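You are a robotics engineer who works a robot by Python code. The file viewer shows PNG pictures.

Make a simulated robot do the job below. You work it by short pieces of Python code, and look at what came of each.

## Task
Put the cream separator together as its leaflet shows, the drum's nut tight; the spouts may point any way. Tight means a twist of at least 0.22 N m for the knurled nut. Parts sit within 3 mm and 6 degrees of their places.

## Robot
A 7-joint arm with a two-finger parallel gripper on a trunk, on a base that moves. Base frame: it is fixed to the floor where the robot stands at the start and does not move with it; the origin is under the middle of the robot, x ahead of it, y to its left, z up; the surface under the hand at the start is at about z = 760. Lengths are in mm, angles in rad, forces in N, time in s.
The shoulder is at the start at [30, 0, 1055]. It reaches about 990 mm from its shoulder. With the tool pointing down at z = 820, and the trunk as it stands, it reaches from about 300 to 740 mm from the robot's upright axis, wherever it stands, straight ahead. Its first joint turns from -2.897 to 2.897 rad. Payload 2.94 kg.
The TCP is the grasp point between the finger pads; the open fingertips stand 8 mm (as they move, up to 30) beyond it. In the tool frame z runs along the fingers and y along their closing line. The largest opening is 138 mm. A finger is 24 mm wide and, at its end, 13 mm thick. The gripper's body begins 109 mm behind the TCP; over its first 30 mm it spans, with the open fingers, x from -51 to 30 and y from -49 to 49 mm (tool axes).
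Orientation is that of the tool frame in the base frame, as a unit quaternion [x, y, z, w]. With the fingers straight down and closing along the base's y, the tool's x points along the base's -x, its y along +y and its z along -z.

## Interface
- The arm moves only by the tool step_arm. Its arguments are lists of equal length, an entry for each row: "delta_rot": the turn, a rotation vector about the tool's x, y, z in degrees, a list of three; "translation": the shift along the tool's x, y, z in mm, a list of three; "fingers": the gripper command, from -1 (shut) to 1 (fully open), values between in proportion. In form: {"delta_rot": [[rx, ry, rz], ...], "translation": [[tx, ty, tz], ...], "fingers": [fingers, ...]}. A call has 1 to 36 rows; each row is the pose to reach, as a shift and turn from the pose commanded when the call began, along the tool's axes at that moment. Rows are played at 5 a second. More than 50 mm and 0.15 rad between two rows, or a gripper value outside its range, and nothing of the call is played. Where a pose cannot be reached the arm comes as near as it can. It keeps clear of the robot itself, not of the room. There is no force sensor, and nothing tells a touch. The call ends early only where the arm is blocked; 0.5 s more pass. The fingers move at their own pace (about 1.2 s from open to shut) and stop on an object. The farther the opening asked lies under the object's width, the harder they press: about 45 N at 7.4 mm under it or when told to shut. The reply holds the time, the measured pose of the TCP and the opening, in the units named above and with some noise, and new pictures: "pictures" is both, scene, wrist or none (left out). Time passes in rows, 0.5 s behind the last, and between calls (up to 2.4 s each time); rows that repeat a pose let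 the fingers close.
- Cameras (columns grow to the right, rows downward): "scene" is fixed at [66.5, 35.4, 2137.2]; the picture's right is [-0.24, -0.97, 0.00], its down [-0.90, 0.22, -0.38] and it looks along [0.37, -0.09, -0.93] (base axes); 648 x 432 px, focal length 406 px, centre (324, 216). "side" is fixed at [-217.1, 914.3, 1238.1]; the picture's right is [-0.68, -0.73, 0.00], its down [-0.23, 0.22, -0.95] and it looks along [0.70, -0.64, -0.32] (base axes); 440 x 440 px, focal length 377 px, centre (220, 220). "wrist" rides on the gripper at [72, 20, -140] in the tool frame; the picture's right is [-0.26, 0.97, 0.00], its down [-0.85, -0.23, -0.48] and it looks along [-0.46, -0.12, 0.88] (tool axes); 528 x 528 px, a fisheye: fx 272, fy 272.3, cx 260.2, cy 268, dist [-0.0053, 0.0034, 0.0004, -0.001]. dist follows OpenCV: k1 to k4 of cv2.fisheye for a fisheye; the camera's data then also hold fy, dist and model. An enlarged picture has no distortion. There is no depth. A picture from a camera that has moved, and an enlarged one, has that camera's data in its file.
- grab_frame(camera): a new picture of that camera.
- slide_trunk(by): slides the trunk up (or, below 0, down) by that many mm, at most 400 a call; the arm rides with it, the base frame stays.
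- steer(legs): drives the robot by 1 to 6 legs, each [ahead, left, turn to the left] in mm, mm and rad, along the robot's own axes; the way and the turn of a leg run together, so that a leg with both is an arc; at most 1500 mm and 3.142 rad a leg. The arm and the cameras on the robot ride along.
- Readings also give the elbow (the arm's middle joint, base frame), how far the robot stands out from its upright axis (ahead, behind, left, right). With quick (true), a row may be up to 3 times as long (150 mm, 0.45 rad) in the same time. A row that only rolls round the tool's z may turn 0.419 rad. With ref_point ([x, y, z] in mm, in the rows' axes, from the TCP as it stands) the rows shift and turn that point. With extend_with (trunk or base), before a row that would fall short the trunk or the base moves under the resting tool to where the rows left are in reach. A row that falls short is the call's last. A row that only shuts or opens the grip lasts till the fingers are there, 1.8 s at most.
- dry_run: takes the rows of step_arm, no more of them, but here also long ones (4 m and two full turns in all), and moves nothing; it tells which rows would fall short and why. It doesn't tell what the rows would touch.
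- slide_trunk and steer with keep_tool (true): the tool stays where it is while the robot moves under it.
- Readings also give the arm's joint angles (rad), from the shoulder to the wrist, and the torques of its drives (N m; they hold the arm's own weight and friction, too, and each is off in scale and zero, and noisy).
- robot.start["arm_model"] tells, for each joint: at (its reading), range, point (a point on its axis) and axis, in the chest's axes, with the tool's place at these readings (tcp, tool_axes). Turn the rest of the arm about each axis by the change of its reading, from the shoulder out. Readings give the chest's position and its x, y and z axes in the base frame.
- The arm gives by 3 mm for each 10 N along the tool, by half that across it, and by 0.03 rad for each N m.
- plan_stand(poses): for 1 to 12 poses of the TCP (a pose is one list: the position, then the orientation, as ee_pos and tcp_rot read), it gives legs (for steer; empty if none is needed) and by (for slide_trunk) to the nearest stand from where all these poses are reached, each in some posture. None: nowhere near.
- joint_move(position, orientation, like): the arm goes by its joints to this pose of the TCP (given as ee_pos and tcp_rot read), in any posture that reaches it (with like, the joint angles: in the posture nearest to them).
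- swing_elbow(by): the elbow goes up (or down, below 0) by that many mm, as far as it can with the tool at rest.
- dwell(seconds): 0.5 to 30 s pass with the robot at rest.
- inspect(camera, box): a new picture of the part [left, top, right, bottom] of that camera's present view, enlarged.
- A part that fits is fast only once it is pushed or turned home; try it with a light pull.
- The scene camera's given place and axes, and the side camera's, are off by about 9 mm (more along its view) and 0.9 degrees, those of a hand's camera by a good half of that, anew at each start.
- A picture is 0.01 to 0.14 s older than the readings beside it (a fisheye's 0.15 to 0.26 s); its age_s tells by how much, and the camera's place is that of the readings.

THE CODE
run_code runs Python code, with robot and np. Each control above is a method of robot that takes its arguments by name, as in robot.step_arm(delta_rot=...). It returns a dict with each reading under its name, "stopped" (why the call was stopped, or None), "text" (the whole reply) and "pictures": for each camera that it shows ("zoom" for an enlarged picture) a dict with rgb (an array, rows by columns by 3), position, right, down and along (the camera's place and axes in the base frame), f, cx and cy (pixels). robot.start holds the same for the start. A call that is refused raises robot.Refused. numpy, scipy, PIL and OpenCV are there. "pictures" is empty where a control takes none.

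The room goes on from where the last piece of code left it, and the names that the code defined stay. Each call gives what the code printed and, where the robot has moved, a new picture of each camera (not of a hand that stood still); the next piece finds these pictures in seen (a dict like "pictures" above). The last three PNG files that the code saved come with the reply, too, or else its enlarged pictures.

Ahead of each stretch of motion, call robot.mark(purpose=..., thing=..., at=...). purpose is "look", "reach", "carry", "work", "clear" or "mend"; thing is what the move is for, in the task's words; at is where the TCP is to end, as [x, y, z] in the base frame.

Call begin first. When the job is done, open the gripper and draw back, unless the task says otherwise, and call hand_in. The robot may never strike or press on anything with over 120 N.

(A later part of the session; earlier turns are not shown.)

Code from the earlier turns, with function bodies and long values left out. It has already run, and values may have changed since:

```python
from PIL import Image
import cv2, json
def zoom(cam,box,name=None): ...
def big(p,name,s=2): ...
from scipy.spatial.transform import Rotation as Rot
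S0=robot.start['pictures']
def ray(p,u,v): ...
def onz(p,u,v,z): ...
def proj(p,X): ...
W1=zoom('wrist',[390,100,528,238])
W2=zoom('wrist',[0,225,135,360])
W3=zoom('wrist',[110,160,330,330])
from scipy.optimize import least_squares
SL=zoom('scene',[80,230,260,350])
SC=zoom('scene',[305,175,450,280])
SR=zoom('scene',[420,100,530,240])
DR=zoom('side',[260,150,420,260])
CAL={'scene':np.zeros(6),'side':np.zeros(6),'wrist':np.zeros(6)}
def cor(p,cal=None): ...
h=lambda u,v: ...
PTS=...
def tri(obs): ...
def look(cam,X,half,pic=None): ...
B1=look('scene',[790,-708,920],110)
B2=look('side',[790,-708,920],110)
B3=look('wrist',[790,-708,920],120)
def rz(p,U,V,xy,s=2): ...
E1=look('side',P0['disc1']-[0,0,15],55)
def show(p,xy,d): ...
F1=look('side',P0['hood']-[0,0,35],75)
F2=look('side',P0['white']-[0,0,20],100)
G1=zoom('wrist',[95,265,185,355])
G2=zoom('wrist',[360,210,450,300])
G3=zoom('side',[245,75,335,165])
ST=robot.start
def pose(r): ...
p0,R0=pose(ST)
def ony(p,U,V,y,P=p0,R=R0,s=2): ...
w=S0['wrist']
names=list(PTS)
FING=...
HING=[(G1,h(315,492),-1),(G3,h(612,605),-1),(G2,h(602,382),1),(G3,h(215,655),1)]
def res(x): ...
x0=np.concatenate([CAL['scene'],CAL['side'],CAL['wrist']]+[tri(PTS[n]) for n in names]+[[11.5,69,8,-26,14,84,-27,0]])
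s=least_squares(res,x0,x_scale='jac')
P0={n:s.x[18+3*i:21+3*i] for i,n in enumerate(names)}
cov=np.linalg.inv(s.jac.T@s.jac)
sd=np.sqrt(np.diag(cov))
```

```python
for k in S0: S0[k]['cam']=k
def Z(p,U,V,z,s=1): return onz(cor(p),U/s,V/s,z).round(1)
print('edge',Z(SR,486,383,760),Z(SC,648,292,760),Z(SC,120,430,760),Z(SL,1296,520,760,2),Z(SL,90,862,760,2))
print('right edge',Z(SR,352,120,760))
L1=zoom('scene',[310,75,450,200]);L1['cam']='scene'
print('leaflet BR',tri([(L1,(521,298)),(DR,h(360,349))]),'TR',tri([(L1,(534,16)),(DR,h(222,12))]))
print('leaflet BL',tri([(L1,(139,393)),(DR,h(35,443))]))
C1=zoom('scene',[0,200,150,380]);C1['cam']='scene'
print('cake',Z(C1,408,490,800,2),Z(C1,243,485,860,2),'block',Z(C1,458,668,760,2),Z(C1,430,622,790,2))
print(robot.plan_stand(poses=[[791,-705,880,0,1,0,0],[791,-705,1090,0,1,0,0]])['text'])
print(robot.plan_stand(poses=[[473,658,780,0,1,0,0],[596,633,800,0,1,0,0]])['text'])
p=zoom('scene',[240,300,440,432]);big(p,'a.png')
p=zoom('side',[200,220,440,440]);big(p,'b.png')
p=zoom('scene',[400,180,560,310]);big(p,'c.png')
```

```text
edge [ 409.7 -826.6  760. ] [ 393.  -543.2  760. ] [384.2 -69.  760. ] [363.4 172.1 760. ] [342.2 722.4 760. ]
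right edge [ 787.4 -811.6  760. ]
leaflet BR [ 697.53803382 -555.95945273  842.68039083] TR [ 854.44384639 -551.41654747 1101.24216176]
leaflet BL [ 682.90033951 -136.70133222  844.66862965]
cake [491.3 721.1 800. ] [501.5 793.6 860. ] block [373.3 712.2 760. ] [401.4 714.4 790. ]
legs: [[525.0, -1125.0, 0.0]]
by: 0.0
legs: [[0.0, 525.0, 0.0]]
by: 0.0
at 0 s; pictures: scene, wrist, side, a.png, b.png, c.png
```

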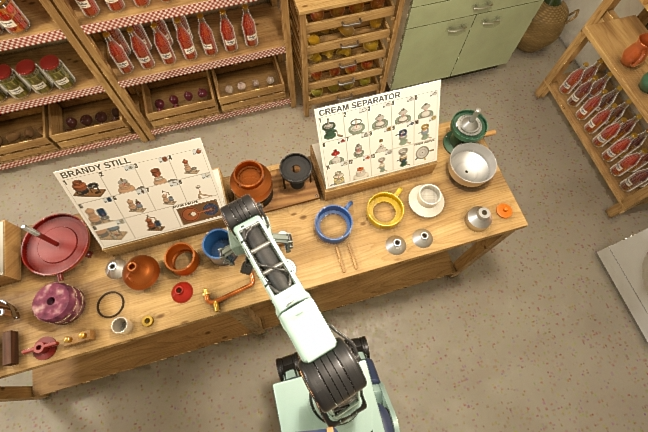

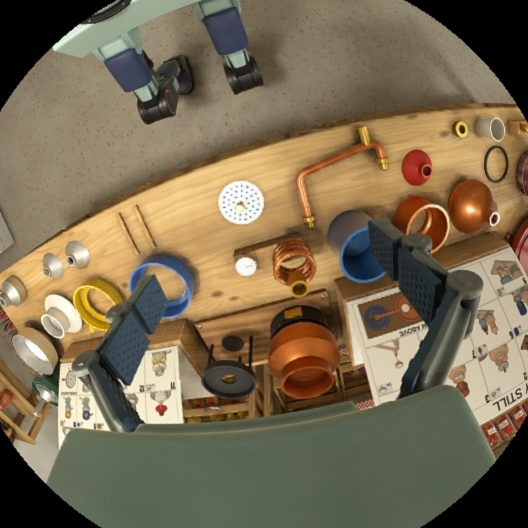

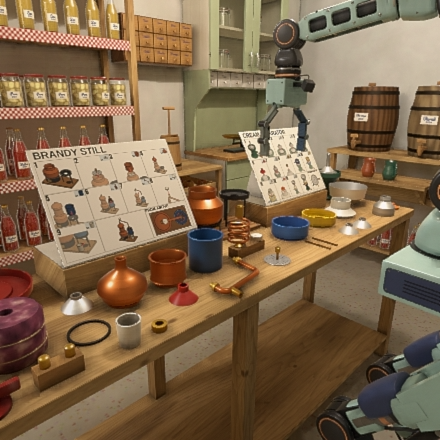

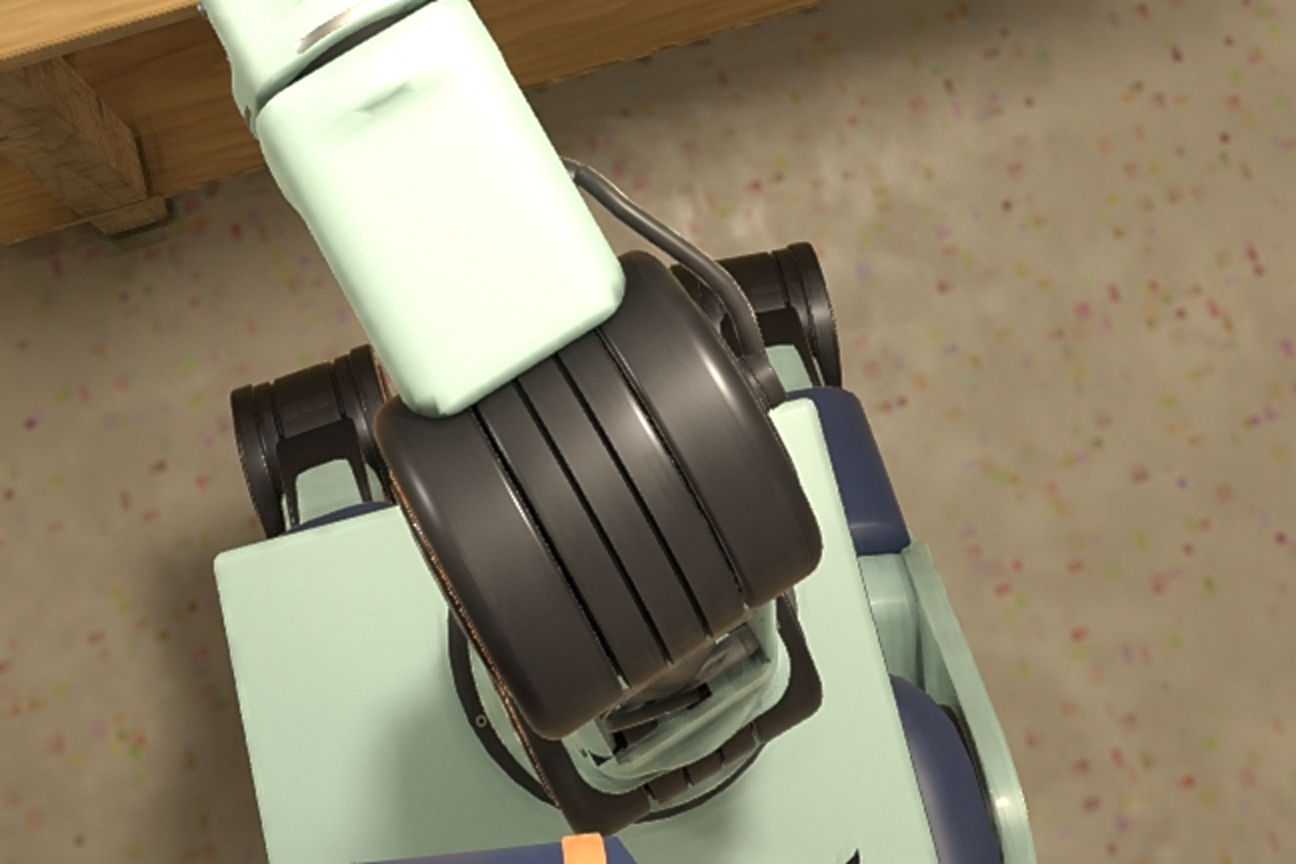

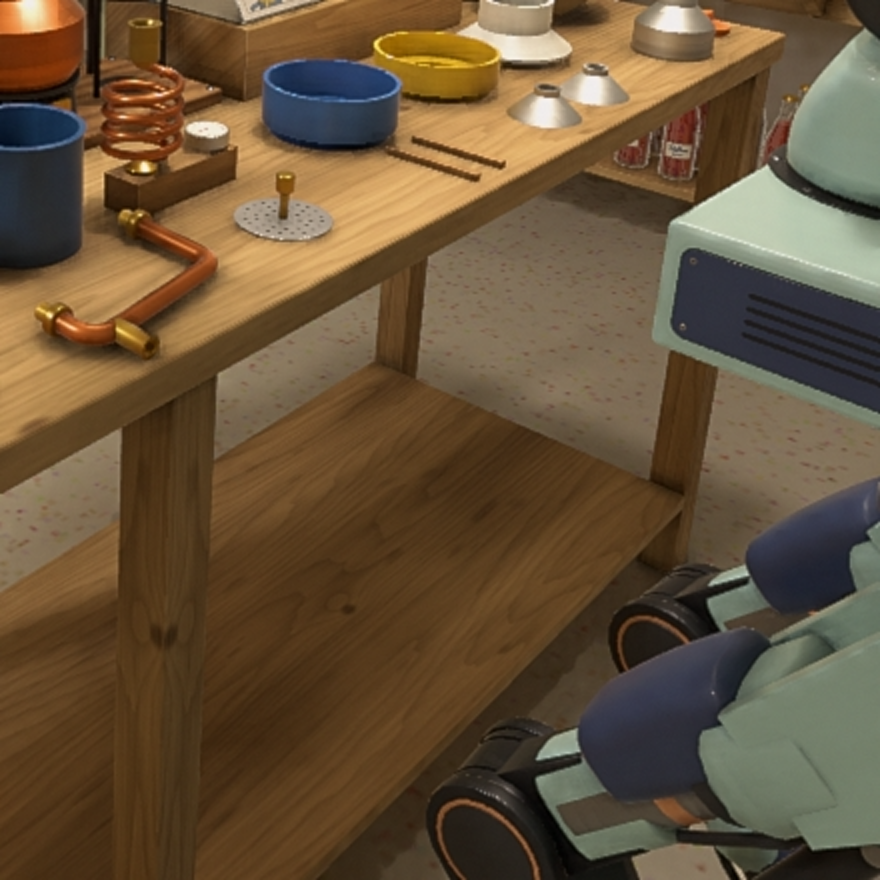

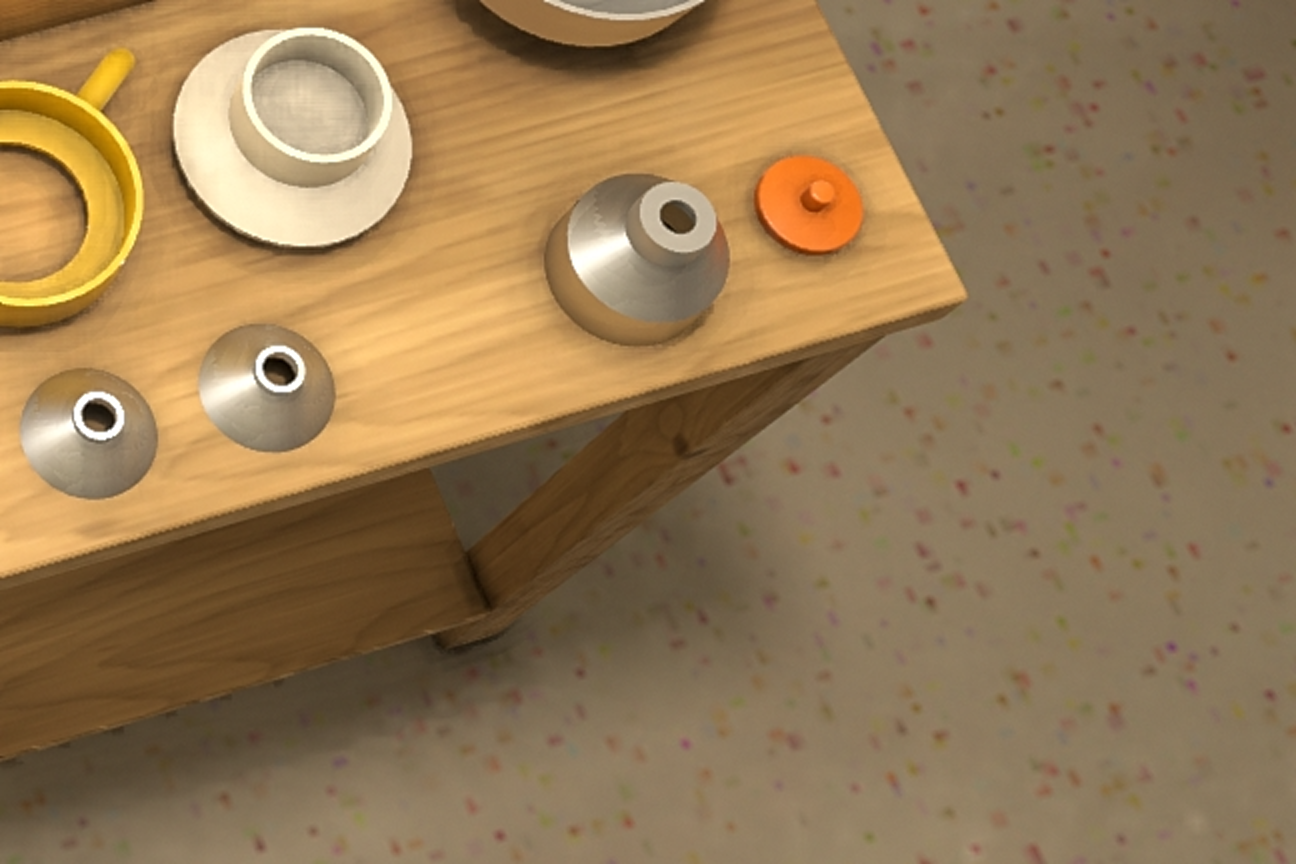

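```python
from scipy.spatial.transform import Slerp
RD=Rot.from_quat([0,1,0,0])
def yaw(deg): return Rot.from_euler('z',deg,degrees=True)*RD
def fw(w): return float(np.clip(w/69.-1,-1,1))
class St: pass
st=St(); st.r=robot.start; st.p,st.R=pose(robot.start); st.w=138.
LOG=[]
def upd(r,sync=False):
    st.r=r; LOG.append({k:v for k,v in r.items() if k!='pictures'})
    if sync: st.p,st.R=pose(r)
    p,R=pose(r); e=(R*RD.inv()).as_euler('zyx',degrees=True)
    print('t',r['time_s'],'pos',p,'yaw/tilt',e.round(2),'grip',r['grip_width'],'cmd-meas',(st.p-p).round(1),'stopped',r['stopped'])
    print('   q',r['joint angles'],'tau',r['joint torques'],'base',r['robot x, y, heading'],'chest',r['chest position'])
    return r
def plan(wps,v=42.,w=0.13,dw=22.,blend=40.,ease=3,end_ease=None):
    """wps: list of (pos,Rot or None,width or None); gives rows of poses on a rounded path with eased ends"""
    P=[st.p];Rs=[st.R];Ws=[st.w]
    for wp in wps:
        P.append(np.array(wp[0],float));Rs.append(wp[1] if len(wp)>1 and wp[1] is not None else Rs[-1]);Ws.append(wp[2] if len(wp)>2 and wp[2] is not None else Ws[-1])
    n=len(P)-1
    vs=v if np.ndim(v) else [v]*n
    L=[np.linalg.norm(P[i+1]-P[i]) for i in range(n)]
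    sl=Slerp(np.arange(n+1),Rot.concatenate(Rs))
    U=np.linspace(0,n,400*n+1)
    X=np.stack([np.interp(U,np.arange(n+1),[p[k] for p in P]) for k in range(3)],1)
    bl=blend if np.ndim(blend) else [blend]*n
    for i in range(1,n):
        b=min(bl[i-1],L[i-1]*.5,L[i]*.5)
        if b<0.5: continue
        u0=i-b/L[i-1];u1=i+b/L[i]
        A=P[i]+(P[i-1]-P[i])*b/L[i-1];B=P[i]+(P[i+1]-P[i])*b/L[i]
        m=(U>u0)&(U<u1);t=np.where(U[m]<i,(U[m]-u0)/(i-u0)*.5,.5+.5*(U[m]-i)/(u1-i))[:,None]
        X[m]=(1-t)**2*A+2*t*(1-t)*P[i]+t**2*B
    RR=sl(U);W=np.interp(U,np.arange(n+1),Ws)
    vv=np.array(vs)[np.minimum(U[:-1].astype(int),n-1)]
    c=np.maximum.reduce([np.linalg.norm(np.diff(X,axis=0),axis=1)/vv,(RR[1:]*RR[:-1].inv()).magnitude()/w,np.abs(np.diff(W))/dw])+1e-9
    C=np.r_[0,np.cumsum(c)]
    e0=ease;e1=ease if end_ease is None else end_ease
    N=max(2,int(np.ceil(C[-1]+(e0+e1)/2-1)))
    k=np.arange(N)+1.
    sp=np.minimum(1,np.minimum(k/max(e0,1),(N+1-k)/max(e1,1)))
    while sp.sum()<C[-1]:
        N+=1;k=np.arange(N)+1.;sp=np.minimum(1,np.minimum(k/max(e0,1),(N+1-k)/max(e1,1)))
    s=np.cumsum(sp)/sp.sum()*C[-1]
    u=np.clip(np.interp(s,C,U),0,n)
    return [(np.array([np.interp(a,U,X[:,j]) for j in range(3)]),sl(a),float(np.interp(a,U,W))) for a in u]
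def args(rows):
    Ri=st.R.inv()
    return dict(translation=[Ri.apply(p-st.p).tolist() for p,R,w in rows],delta_rot=[(Ri*R).as_rotvec(degrees=True).tolist() for p,R,w in rows],fingers=[fw(w) for p,R,w in rows])
def play(rows,**kw):
    while rows:
        part,rows=rows[:36],rows[36:]
        r=robot.step_arm(**args(part),**kw)
        st.p,st.R,st.w=part[-1]
        upd(r)
        if r['stopped']: print(r['text']);break
    return r
def go(wps,**kw): return play(plan(wps,**kw))
def dry(wps,**kw):
    rows=plan(wps,**kw);print(len(rows),'rows');print(robot.dry_run(**args(rows[:36]))['text'])
def drive(x,y):
    bx,by,bh=st.r['robot x, y, heading']
    d=Rot.from_euler('z',-bh).apply([x-bx,y-by,0])
    r=robot.steer(legs=[[float(d[0]),float(d[1]),float(-bh) if abs(bh)>0.01 else 0.]]);upd(r,True);return r
robot.mark(purpose='reach',thing='rubber ring',at=[473,658,780])
r=drive(30,300)
print(r['text'])
dry([([473,658,960],yaw(75),104),([473,658,880],)])
```

```text
t 3.3 pos [ 445.   415.4 1102.3] yaw/tilt [ 0.  0. -0.] grip 138.0 cmd-meas [0. 0. 0.] stopped None
   q [-0.243, 0.056, 0.052, 1.723, -0.003, 1.365, 0.295] tau [-0.37, -11.11, -0.46, -6.13, 0.01, 0.04, -0.15] base [25.5, 302.4, 0.002] chest [28.7, 298.9, 1054.6]
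time_s: 3.3
ee_pos: [445.0, 415.4, 1102.3]
tcp_rot: [0.0, 1.0, 0.0, 0.0]
grip_width: 138.0
joint angles: [-0.243, 0.056, 0.052, 1.723, -0.003, 1.365, 0.295]
joint torques: [-0.37, -11.11, -0.46, -6.13, 0.01, 0.04, -0.15]
elbow: [109.4, 312.9, 1412.5]
trunk travel left (down, up): [-275.0, 179.0]
robot x, y, heading: [25.5, 302.4, 0.002]
stands out: [468.0, 283.0, 283.0, 283.0]
chest position: [28.7, 298.9, 1054.6]
chest axes: [[1.0, 0.0, -0.0001], [0.0, 1.0, 0.0001], [0.0001, -0.0001, 1.0]]
14 rows
every row is in reach
at 3 s; pictures: scene, wrist, side
```

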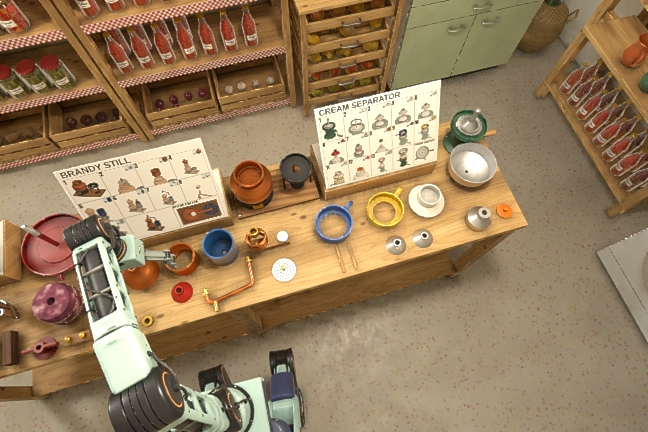

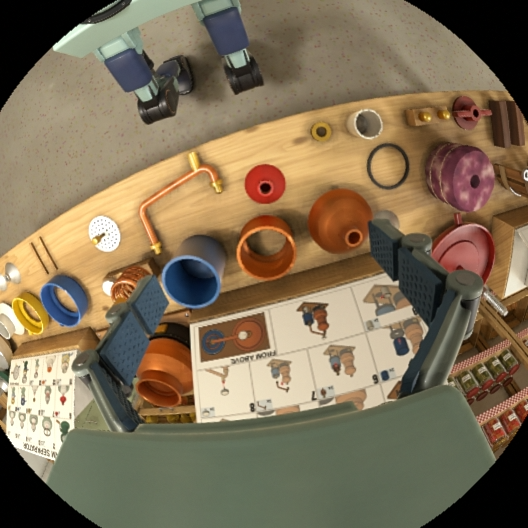

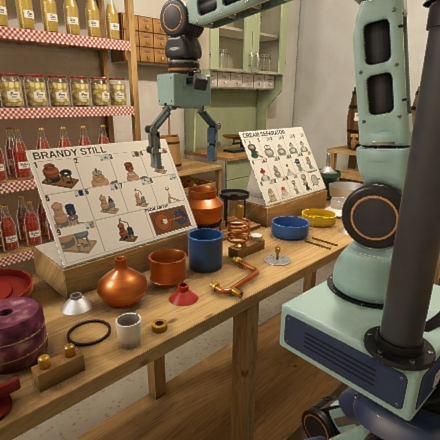

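```python
from scipy.ndimage import map_coordinates, gaussian_filter
def circ(c,r,th): return np.stack([c[0]+r*np.cos(th),c[1]+r*np.sin(th),np.full_like(th,c[2])],-1)
def snap(p,c,r,arc='all',wmm=1.2,n=48,gmin=2.0,mask=None):
    q=cor(p);c=np.asarray(c,float)
    az=np.arctan2(*(q['position']-c)[[1,0]])
    if arc=='all': th=np.linspace(0,2*np.pi,n,endpoint=False)
    elif arc=='near': th=az+np.linspace(-1.4,1.4,n)
    elif arc=='far': th=az+np.pi+np.linspace(-1.4,1.4,n)
    else: th=az+np.radians(np.linspace(arc[0],arc[1],n))
    uv=proj(q,circ(c,r,th));t=proj(q,circ(c,r,th+1e-3))-uv;t/=np.linalg.norm(t,axis=1)[:,None]
    nn=np.stack([t[:,1],-t[:,0]],1)
    sc=np.abs(((proj(q,circ(c,r+1,th))-uv)*nn).sum(1))
    if 'sm' not in p: p['sm']=gaussian_filter(p['rgb'].astype(np.float32),(0.8,0.8,0))
    H,W=p['rgb'].shape[:2];out=[]
    for i in range(len(th)):
        w=max(2.,wmm*sc[i]);s=np.arange(-w*1.5,w*1.5+.01,0.25)
        g=0
        for a in (-1.5,0,1.5):
            xy=uv[i]+s[:,None]*nn[i]+a*t[i]
            g=g+np.stack([map_coordinates(p['sm'][...,k],[xy[:,1]-.5,xy[:,0]-.5],order=1,mode='nearest') for k in range(3)],1)/3
        if xy.min()<2 or xy[:,0].max()>W-2 or xy[:,1].max()>H-2: continue
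        g=np.linalg.norm(np.gradient(gaussian_filter(g,(2,0)),0.25,axis=0),axis=1)
        pk=[j for j in range(1,len(s)-1) if g[j]>=g[j-1] and g[j]>=g[j+1] and g[j]>gmin]
        if not pk: continue
        j=max(pk,key=lambda j:g[j]*np.exp(-.5*(s[j]/w)**2))
        den=g[j-1]-2*g[j]+g[j+1];d=.5*(g[j-1]-g[j+1])/den if den<0 else 0
        pt=uv[i]+(s[j]+d*.25)*nn[i]
        if mask is not None and mask(pt): continue
        out.append([th[i],*pt,*nn[i]])
    return np.array(out).reshape(-1,5)
def overlay(p,circles,pts=(),s=2):
    im=cv2.resize(p['rgb'],None,fx=s,fy=s,interpolation=cv2.INTER_CUBIC).copy();q=cor(p)
    for c,r in circles:
        for u,v in proj(q,circ(np.asarray(c,float),r,np.linspace(0,2*np.pi,60,endpoint=False))):
            if abs(u)<5000 and abs(v)<5000: cv2.circle(im,(int(u*s*16-8),int(v*s*16-8)),20,(0,255,255),-1,cv2.LINE_AA,4)
    for e in pts:
        for u,v in e[:,1:3]: cv2.circle(im,(int(u*s*16-8),int(v*s*16-8)),14,(255,0,255),-1,cv2.LINE_AA,4)
    return im
def tile(ims,name,cols=3,size=480):
    ims=[cv2.resize(i,(int(size*i.shape[1]/i.shape[0]),size),interpolation=cv2.INTER_AREA) for i in ims]
    ims=[i[:,(i.shape[1]-size)//2:(i.shape[1]-size)//2+size] for i in ims]
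    while len(ims)%cols: ims.append(np.zeros_like(ims[0]))
    Image.fromarray(np.vstack([np.hstack(ims[i:i+cols]) for i in range(0,len(ims),cols)])).save(name)
# parts: xy, and circles [name,r,z,arc]
PART=dict(
 ring=dict(xy=P0['ring'][:2].copy(),half=60,c=[[44.4,764.5,'far'],[38.2,764.5,'near']]),
 nut=dict(xy=P0['nut'][:2].copy(),half=35,c=[[9.4,774.5,'all'],[16.7,774.5,'far']]),
 red=dict(xy=P0['red'][:2].copy(),half=55,c=[[9.75,796.8,'all'],[13.,796.8,'all'],[37,759.8,'near']]),
 disc1=dict(xy=P0['disc1'][:2].copy(),half=55,c=[[9.75,789.7,'all'],[13.1,789.7,'all'],[37,759.8,'near']]),
 disc2=dict(xy=P0['disc2'][:2].copy(),half=55,c=[[9.75,789.7,'all'],[13.1,789.7,'all'],[37,759.8,'near']]),
 disc3=dict(xy=P0['disc3'][:2].copy(),half=55,c=[[9.75,789.7,'all'],[13.1,789.7,'all'],[37,759.8,'near']]),
 cup=dict(xy=P0['cup'][:2].copy(),half=45,c=[[26.5,815.6,'all'],[23.5,815.6,'all']]),
 copper=dict(xy=P0['copper'][:2].copy(),half=35,c=[[13.,872.8,'all'],[9.5,872.8,'all']]),
 white=dict(xy=P0['white'][:2].copy(),half=70,c=[[40.2,827.2,'all'],[35.7,827.2,'all']]),
 hood=dict(xy=P0['hood'][:2].copy(),half=60,c=[[9.75,836.3,'all'],[20,836.3,'all']]),
)
VIEWS=[]  # (part,picture,view id)
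def shoot(cam,part,vid,pic=None):
    d=PART[part];p=look(cam,[*d['xy'],d['c'][0][1]-5],d['half'],pic);VIEWS.append((part,p,vid));return p
def pc(part): d=PART[part];return [([*d['xy'],z],r) for r,z,a in d['c']]
wp=robot.grab_frame(camera='wrist')['pictures']['wrist']
ims=[]
for n in ['ring','nut','red','cup','copper']:
    p=shoot('wrist',n,'w1',wp);ims.append(overlay(p,pc(n)))
tile(ims,'a.png')
ims=[]
for n in ['ring','nut','red','cup','copper','disc1']:
    p=shoot('side',n,'side');ims.append(overlay(p,pc(n)))
tile(ims,'b.png')
ims=[]
for n in ['nut','red','disc2','disc3','white','hood']:
    p=shoot('scene',n,'scene');ims.append(overlay(p,pc(n)))
tile(ims,'c.png')
p1,R1=pose(st.r);print(R1.inv().apply(wp['position']-p1),R1.inv().apply(wp['along']))
```

```text
[  73.4   19.4 -140.2] [-0.4598 -0.1245  0.8793]
at 3 s; pictures: a.png, b.png, c.png
```

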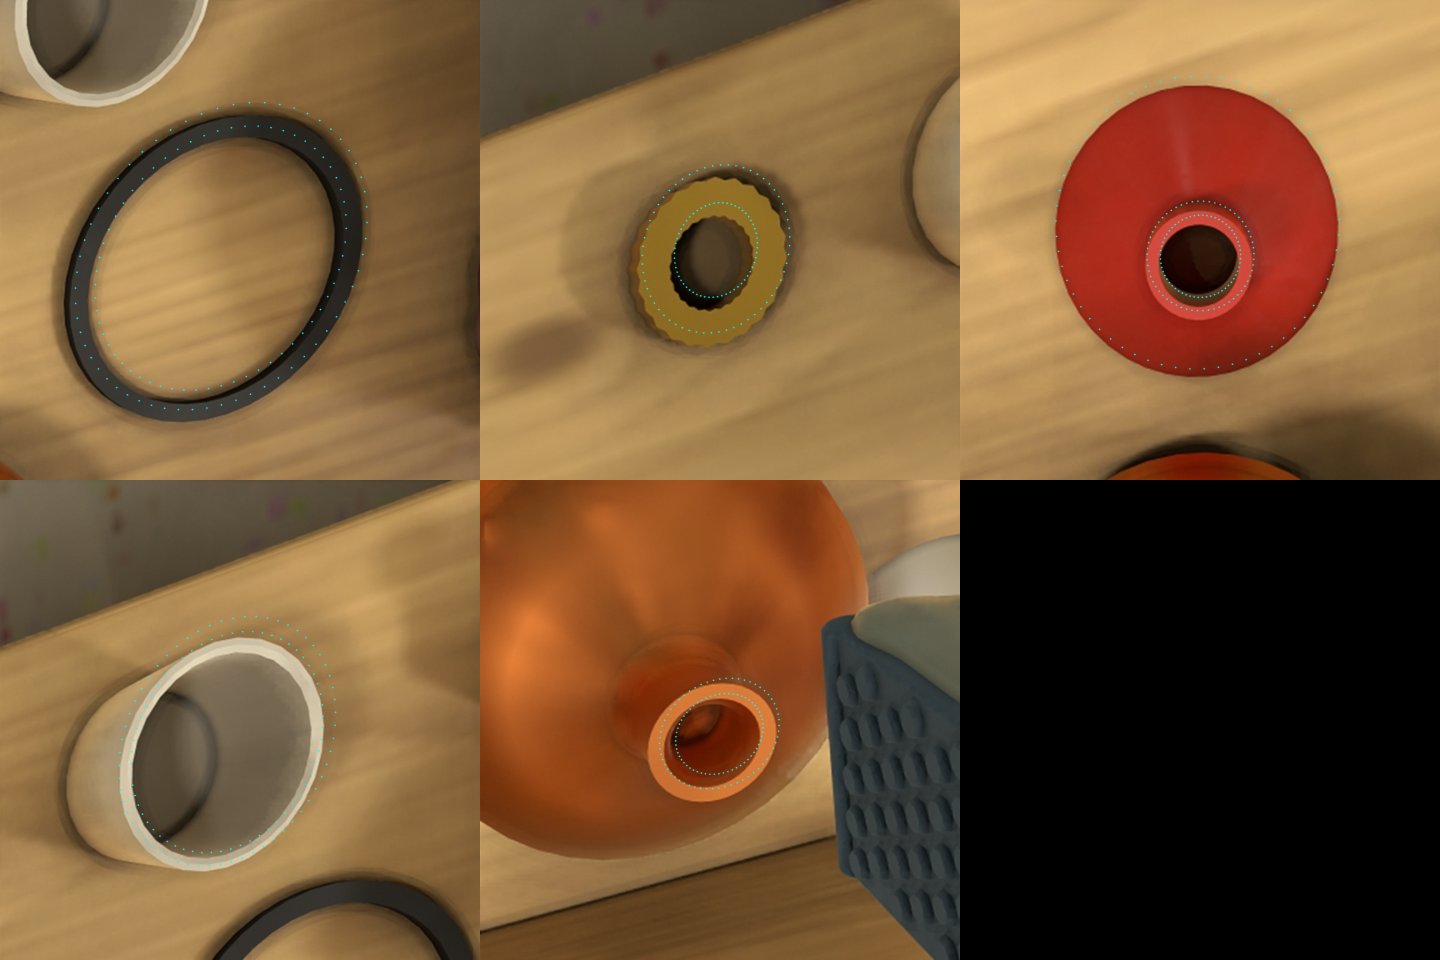

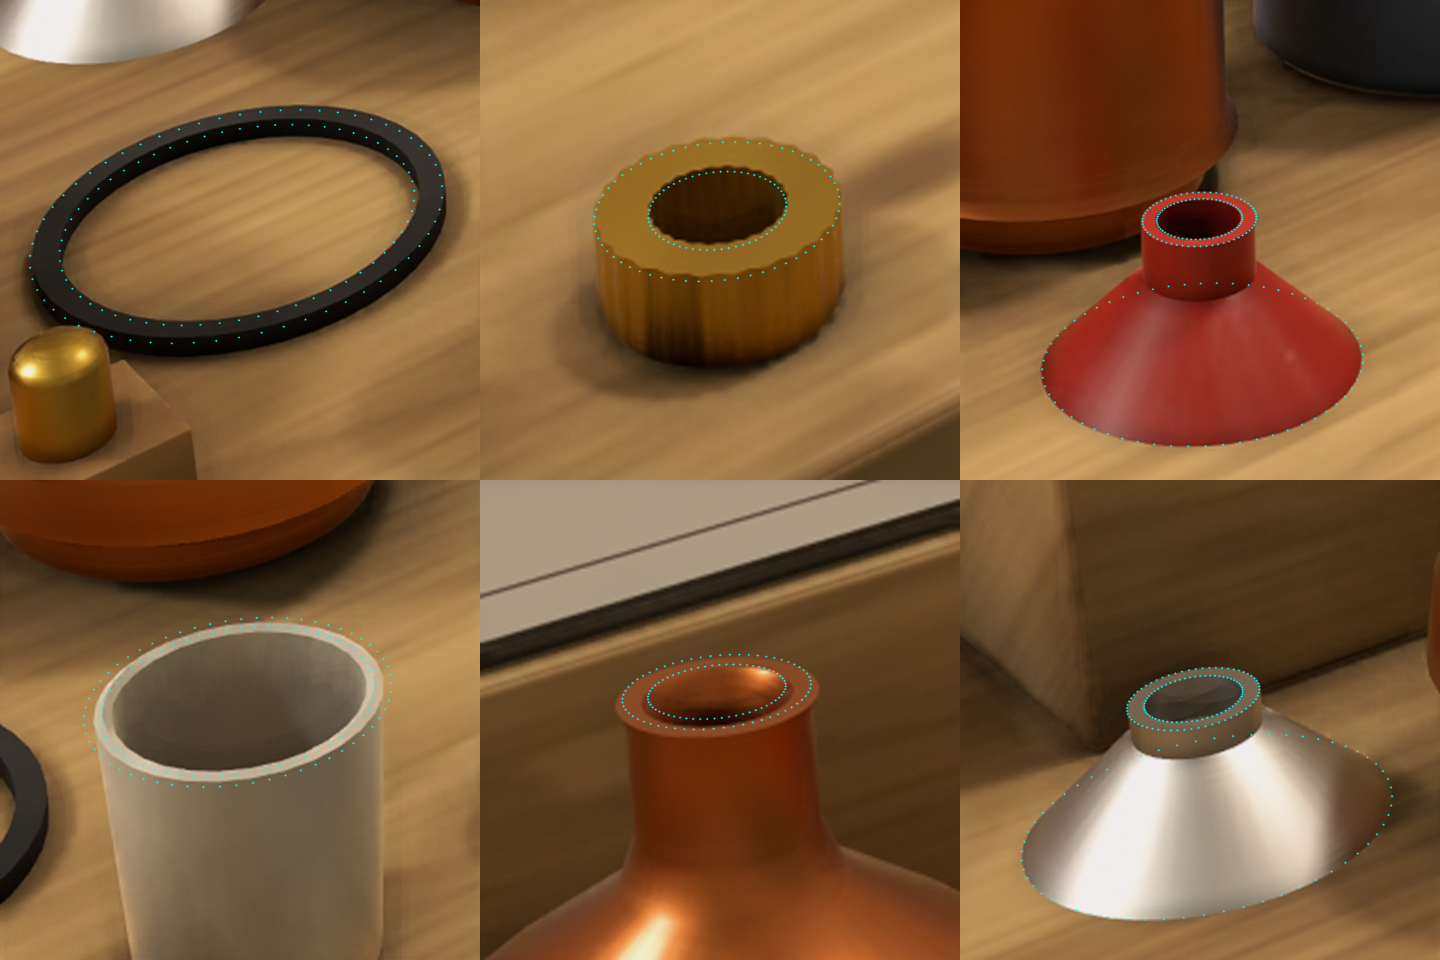

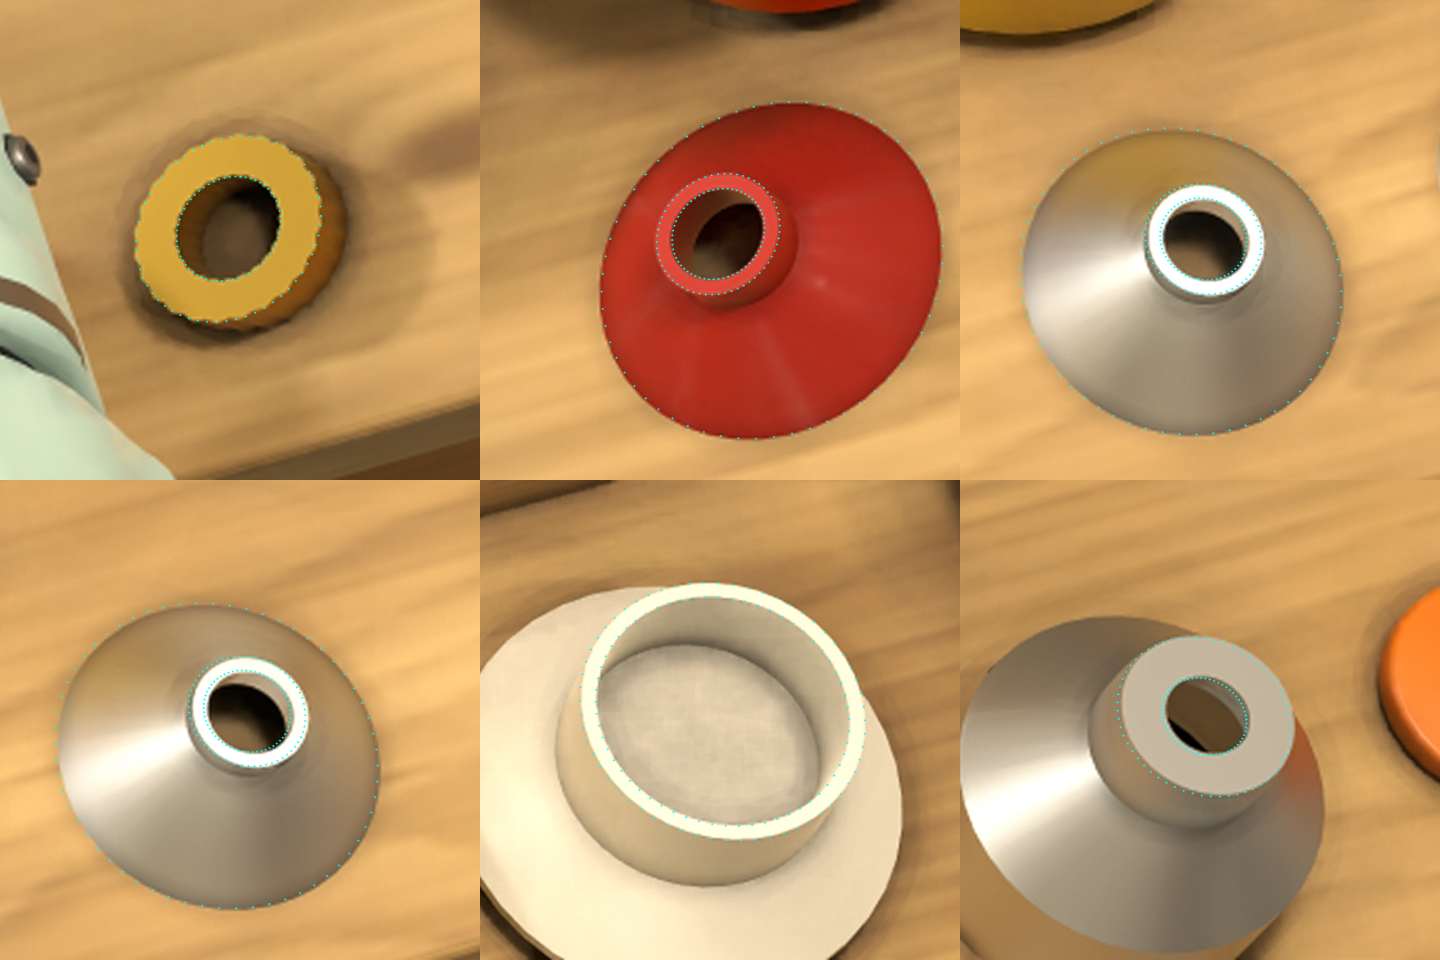

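```python
r=go([([475,657,950],yaw(75),104),([475,657,860],)],blend=50)
wp=robot.grab_frame(camera='wrist')['pictures']['wrist']
p1,R1=pose(st.r);print(R1.inv().apply(wp['position']-p1),R1.inv().apply(wp['along']))
ims=[]
for n in ['ring','nut','red','cup','copper','disc1']:
    p=shoot('wrist',n,'w2',wp);ims.append(overlay(p,pc(n)))
tile(ims,'a.png')
```

```text
t 6.9 pos [474.6 659.1 860. ] yaw/tilt [75.21  0.21  0.27] grip 104.1 cmd-meas [ 0.4 -2.1  0. ] stopped None
   q [-0.492, 0.691, 0.311, 1.552, -0.237, 0.937, -0.435] tau [-0.19, -20.67, 1.45, -5.36, -0.01, 0.11, -0.09] base [25.5, 302.6, 0.002] chest [28.7, 299.3, 1054.6]
[  74.13903187   20.14866681 -139.47822475] [-0.45755541 -0.12483396  0.88039798]
at 7 s; pictures: scene, wrist, side, a.png
```

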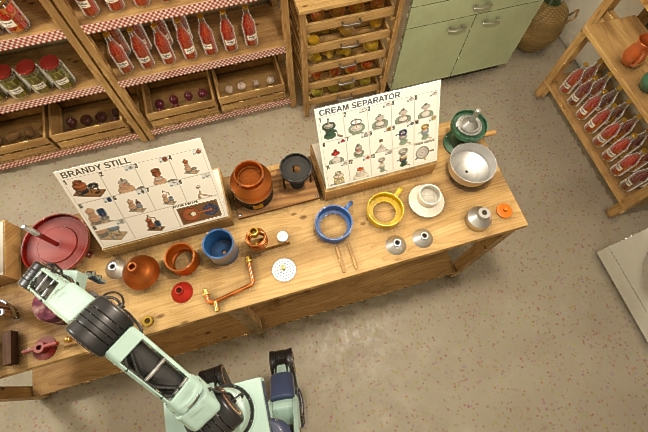

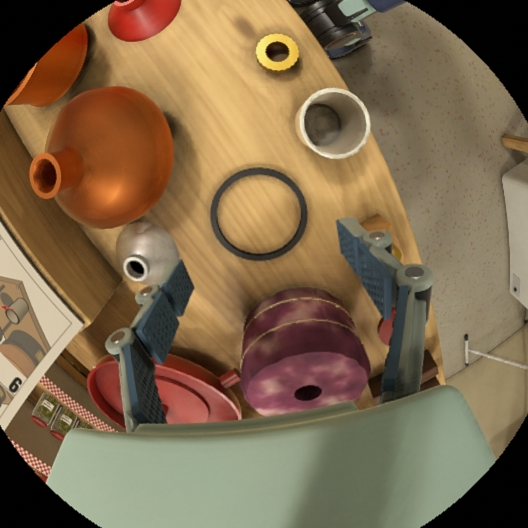

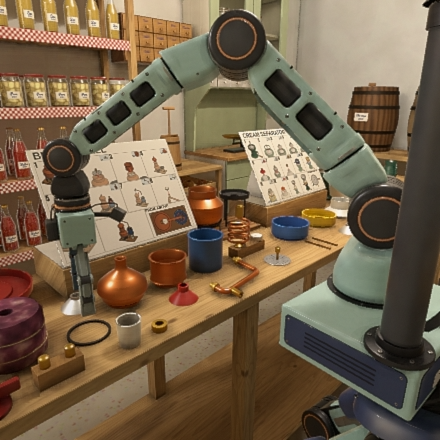

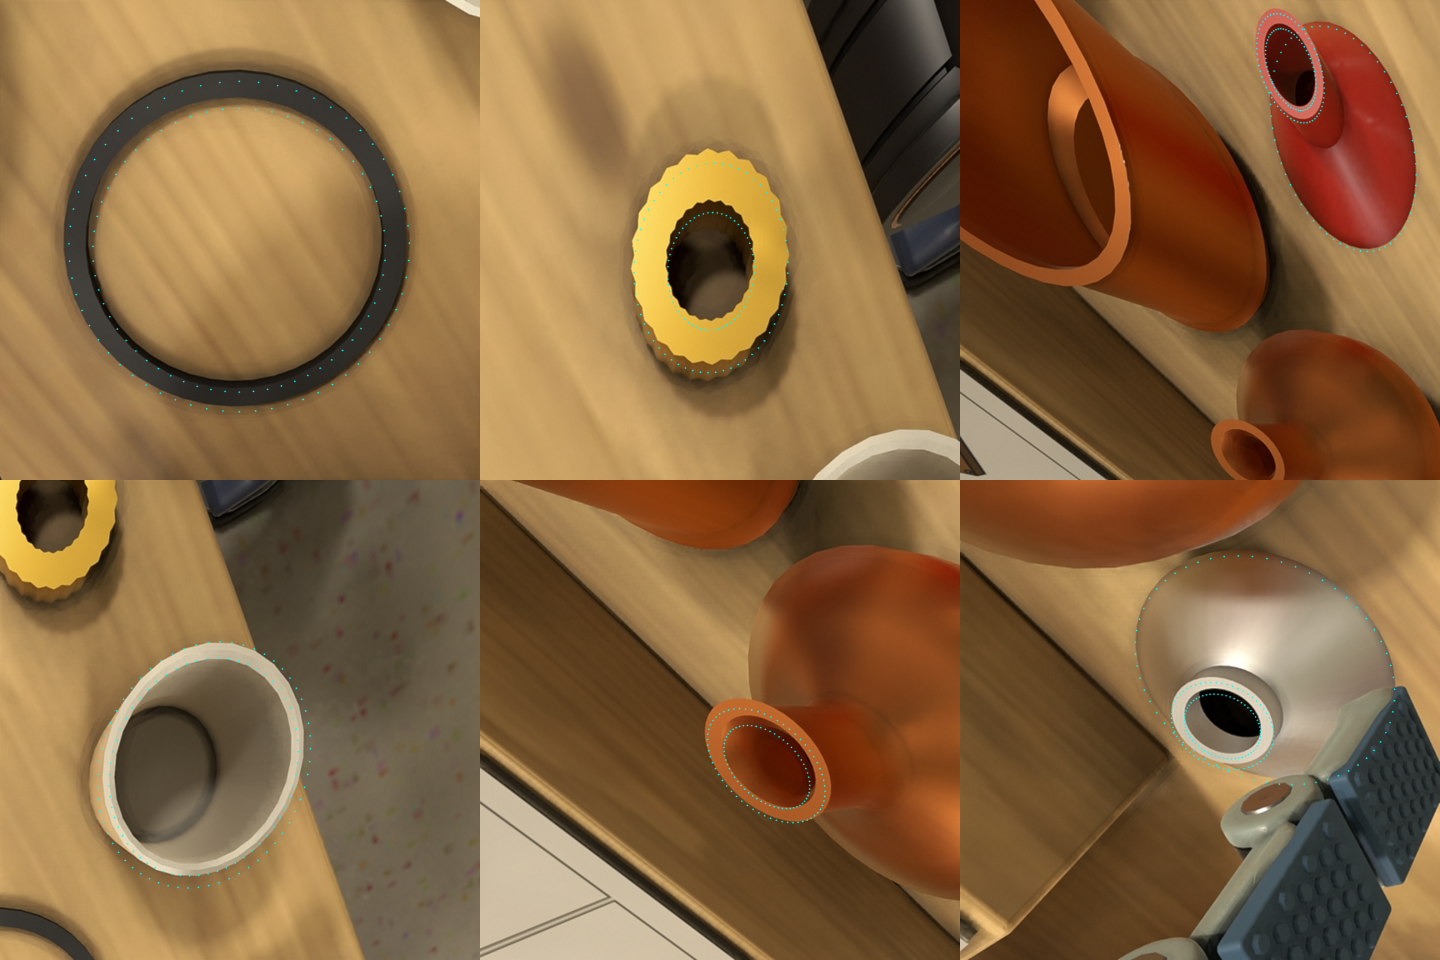

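```python
def coarse(p,circles,rng=5.,step=0.4):
    """best shift in the horizontal plane of a set of circles [(c,r,arc)]"""
    q=cor(p)
    if 'sm' not in p: p['sm']=gaussian_filter(p['rgb'].astype(np.float32),(0.8,0.8,0))
    sm=gaussian_filter(p['sm'],(1,1,0));gy,gx=np.gradient(sm,axis=(0,1))
    X=[];N=[]
    for c,r,arc in circles:
        c=np.asarray(c,float);az=np.arctan2(*(q['position']-c)[[1,0]])
        th={'all':np.linspace(0,2*np.pi,48,endpoint=False),'near':az+np.linspace(-1.4,1.4,32),'far':az+np.pi+np.linspace(-1.4,1.4,32)}[arc] if isinstance(arc,str) else az+np.radians(np.linspace(arc[0],arc[1],32))
        x=circ(c,r,th);t=proj(q,circ(c,r,th+1e-3))-proj(q,x);t/=np.linalg.norm(t,axis=1)[:,None]
        X.append(x);N.append(np.stack([t[:,1],-t[:,0]],1))
    X=np.vstack(X);N=np.vstack(N)
    g=np.arange(-rng,rng+.01,step);D=np.array([(a,b,0) for a in g for b in g])
    uv=proj(q,X[None]+D[:,None]);H,W=sm.shape[:2]
    iu=np.clip(uv[...,0].astype(int),0,W-1);iv=np.clip(uv[...,1].astype(int),0,H-1)
    sc=np.sqrt(np.linalg.norm(gx[iv,iu]*N[None,:,0:1]+gy[iv,iu]*N[None,:,1:2],axis=-1)).mean(1)
    return D[sc.argmax()]
PART['cup']['c'][0][0]=25.;PART['cup']['c'][1][0]=22.
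PART['copper']['c'][0][0]=13.8;PART['copper']['c'][1][0]=10.
def edges(part,p,rng=4.,wmm=0.9):
    d=PART[part];cs=[(np.array([*d['xy'],z]),r,a) for r,z,a in d['c']]
    sh=coarse(p,cs,rng) if rng else np.zeros(3)
    return [snap(p,c+sh,r,a,wmm=wmm,n=32) for c,r,a in cs],sh
EDG=[]
for part,p,vid in VIEWS:
    e,sh=edges(part,p);EDG.append(e);print(part,vid,sh[:2].round(1),[len(k) for k in e],end=' | ')
NOISE={}
for p in (W1,W2,W3,B3,G1,G2): p['vid']='w0'
for part,p,vid in VIEWS: p['vid']=vid
def corn(p,cal,noise):
    q=cor(p,cal)
    if p.get('vid') in noise:
        z=noise[p['vid']];R=Rot.from_rotvec(z[:3]).as_matrix()
        q['position']=q['position']+z[3:]
        for k in ('right','down','along'): q[k]=R@q[k]
    return q
FP=np.array([11.5,69.5,8,-25.7,13,83.5,-28.4])
def BA(verbose=True):
    global FP
    vids=sorted({p['vid'] for _,p,_ in VIEWS if p['cam']=='wrist'}|{'w0'})
    pn=list(PART);free=[n for n in PTS if n not in PART]
    x0=[*CAL['scene'],*CAL['side'],*CAL['wrist'],*FP];idx={}
    for v in vids: idx[v]=len(x0);x0+=list(NOISE.get(v,np.zeros(6)))
    for n in pn:
        idx[n]=len(x0);x0+=list(PART[n]['xy'])
        for r,z,a in PART[n]['c']: x0+=[r,z]
    for n in free: idx[n]=len(x0);x0+=list(P0[n])
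    x0=np.array(x0,float)
    def res(x,parts=False):
        cal={c:x[6*i:6*i+6] for i,c in enumerate(['scene','side','wrist'])};f=x[18:25]
        noise={v:x[idx[v]:idx[v]+6] for v in vids}
        cache={}
        def C(p):
            if id(p) not in cache: cache[id(p)]=corn(p,cal,noise)
            return cache[id(p)]
        r=[];e_=[]
        for (n,p,vid),es in zip(VIEWS,EDG):
            i=idx[n];q=C(p);pxmm=p['f']/abs((np.array([*x0[i:i+2],x0[i+3]])-p['position'])@p['along'])
            sig=max(0.6,0.15*pxmm)*2.5
            for k,e in enumerate(es):
                if len(e)==0: continue
                d=((proj(q,circ([x[i],x[i+1],x[i+3+2*k]],x[i+2+2*k],e[:,0]))-e[:,1:3])*e[:,3:5]).sum(1)/sig
                e_.append((n,vid,k,np.median(np.abs(d))*sig/pxmm))
                r.append(np.sign(d)*0.5*np.sqrt(np.log1p((d/0.5)**2)))
        for n in PTS:
            i=idx[n];X=np.array([x[i],x[i+1],x[i+3]]) if n in PART else x[i:i+3]
            for p,uv in PTS[n]: r.append((proj(C(p),X)-uv)/(0.8*max(1,p['f']/2000)))
        for p,uv,sx,sy,k in FING:
            r.append((proj(cor(p,cal),p0+R0.apply([sx*f[0],sy*f[1],f[2+k]]))-uv)/(4 if p['cam']=='wrist' else 1.5))
        for p,uv,sy in HING:
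            r.append((proj(cor(p,cal),p0+R0.apply([f[4],sy*f[5],f[6]]))-uv)/(4 if p['cam']=='wrist' else 1.5))
        r.append([(f[0]-11.5)/.5,(f[1]-69)/.7,(f[2]-8)/.7])
        for n in pn:
            i=idx[n];cs=PART[n]['c']
            for a in range(len(cs)):
                r.append([(x[i+2+2*a]-x0[i+2+2*a])/3,(x[i+3+2*a]-x0[i+3+2*a])/10])
                for b in range(a):
                    if abs(cs[a][1]-cs[b][1])<.3: r.append([(x[i+3+2*a]-x[i+3+2*b])/.03])
        for n in ('disc2','disc3'): r.append((x[idx[n]+2:idx[n]+8]-x[idx['disc1']+2:idx['disc1']+8])/.15)
        r.append([(x[idx['red']+7]-x[idx['disc1']+7])/.3])
        if 'spindle' in free: r.append((x[idx['spindle']:idx['spindle']+2]-x[idx['cone']:idx['cone']+2])/.4)
        for v in vids: r+=[noise[v][:3]/.0012,noise[v][3:]/.45]
        for c,s in (('scene',1),('side',1),('wrist',.55)): r+=[cal[c][:3]/(0.010*s),cal[c][3:]/(7*s)]
        return e_ if parts else np.concatenate(r)
    s=least_squares(res,x0,x_scale='jac',max_nfev=12);x=s.x
    sd=np.sqrt(np.diag(np.linalg.inv(s.jac.T@s.jac)))
    for i,c in enumerate(['scene','side','wrist']): CAL[c]=x[6*i:6*i+6];print(c,np.degrees(CAL[c][:3]).round(2),CAL[c][3:].round(1),sd[6*i+3:6*i+6].round(1))
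    FP=x[18:25];print('fingers',FP.round(1),'cost',round(s.cost,1))
    for v in vids: NOISE[v]=x[idx[v]:idx[v]+6];print(v,(NOISE[v][:3]*1000).round(1),NOISE[v][3:].round(2),end=' ; ')
    print()
    for n in pn:
        i=idx[n];PART[n]['xy']=x[i:i+2].copy()
        for k,c in enumerate(PART[n]['c']): c[0]=x[i+2+2*k];c[1]=x[i+3+2*k]
        print(n,x[i:i+2].round(1),sd[i:i+2].round(1),[(round(float(r),1),round(float(z),1)) for r,z,a in PART[n]['c']],sd[i+3].round(1))
    for n in free: P0[n]=x[idx[n]:idx[n]+3].copy()
    print({n:P0[n].round(1) for n in free if n[0]!='s' or n=='spindle'})
    print('worst',[(a,b,c,round(float(d),2)) for a,b,c,d in sorted(res(x,True),key=lambda t:-t[3])[:6]])
import time;t=time.time();BA();print(time.time()-t)
H1=zoom('wrist',[125,250,215,340]);H1['cam']='wrist';big(H1,'a.png')
H2=zoom('wrist',[325,205,415,295]);H2['cam']='wrist';big(H2,'b.png')
```

```text
ring w1 [ 2.8 -1.2] [32, 32] | nut w1 [ 2.4 -1.2] [32, 32] | red w1 [ 2.  -0.8] [32, 32, 32] | cup w1 [ 2.4 -1.6] [32, 32] | copper w1 [ 2.  -1.6] [32, 32] | ring side [ 1.2 -1.2] [32, 32] | nut side [ 1.2 -0.8] [32, 32] | red side [-0.   0.4] [32, 32, 32] | cup side [-0. -0.] [32, 32] | copper side [-2.   0.8] [32, 32] | disc1 side [-0. -0.] [32, 32, 32] | nut scene [ 0.4 -0. ] [32, 32] | red scene [-0.   0.4] [32, 32, 32] | disc2 scene [-0.4 -0.4] [32, 32, 32] | disc3 scene [-0.4 -0.8] [32, 32, 32] | white scene [-0.  -0.4] [32, 32] | hood scene [ 0.4 -1.2] [32, 32] | ring w2 [-0.4 -0.8] [32, 32] | nut w2 [-0.8 -1.6] [32, 32] | red w2 [-0.8 -0.8] [32, 32, 32] | cup w2 [-0.4 -1.6] [32, 32] | copper w2 [-1.6 -0.4] [32, 32] | disc1 w2 [-1.2 -1.2] [32, 32, 30] | scene [-0.    0.54 -0.27] [-2.4 -7.9  3.5] [2.4 2.9 1.8]
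side [ 0.34 -0.57 -0.69] [-0.6 -1.3  7.3] [1.2 1.3 1.1]
wrist [ 0.19 -0.03 -0.01] [ 0.2 -0.4 -1.2] [0.3 0.4 0.8]
fingers [ 11.6  70.1   8.  -25.6  13.2  83.3 -28.6] cost 89.8
w0 [-0.2 -0.4 -0.4] [ 0.37 -0.08 -0.15] ; w1 [0.2 1.9 1.3] [-0.82  0.4  -0.06] ; w2 [ 0.9 -0.9 -0.7] [ 0.59 -0.15  0.15] ; 
ring [473.5 656.2] [0.5 0.5] [(45.1, 764.9), (37.9, 764.9)] 1.0
nut [388.9 537.3] [0.5 0.4] [(9.4, 775.1), (16.7, 775.1)] 1.0
red [459.3 420.6] [0.5 0.4] [(9.7, 797.0), (13.0, 797.0), (37.0, 759.9)] 1.0
disc1 [596.  631.8] [0.6 0.6] [(9.7, 789.9), (13.0, 789.9), (37.0, 759.8)] 1.0
disc2 [ 448.3 -335.4] [1.1 1.2] [(9.7, 789.9), (13.1, 789.9), (37.0, 759.8)] 1.0
disc3 [ 450.3 -437. ] [1.2 1.4] [(9.7, 789.9), (13.0, 789.9), (37.0, 759.8)] 1.0
cup [387.4 608.6] [0.5 0.5] [(25.0, 815.3), (21.9, 815.3)] 1.0
copper [549.2 535.5] [0.5 0.4] [(14.0, 871.9), (10.5, 871.9)] 0.9
white [ 583.1 -494.7] [1.4 1.5] [(40.0, 828.1), (35.6, 828.1)] 1.2
hood [ 467.8 -651.7] [1.5 1.8] [(9.7, 837.0), (20.0, 837.0)] 1.2
{'bowl': array([ 659.9, -683.1,  845. ]), 'spindle': array([ 792.3, -705.2,  977.4]), 'cone': array([ 792.4, -705.4,  914.7])}
worst [('ring', 'w2', 1, 0.99), ('ring', 'w1', 1, 0.24), ('nut', 'w2', 1, 0.21), ('ring', 'w1', 0, 0.18), ('nut', 'w1', 1, 0.16), ('nut', 'scene', 1, 0.16)]
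13.816400527954102
at 7 s; pictures: a.png, b.png
```

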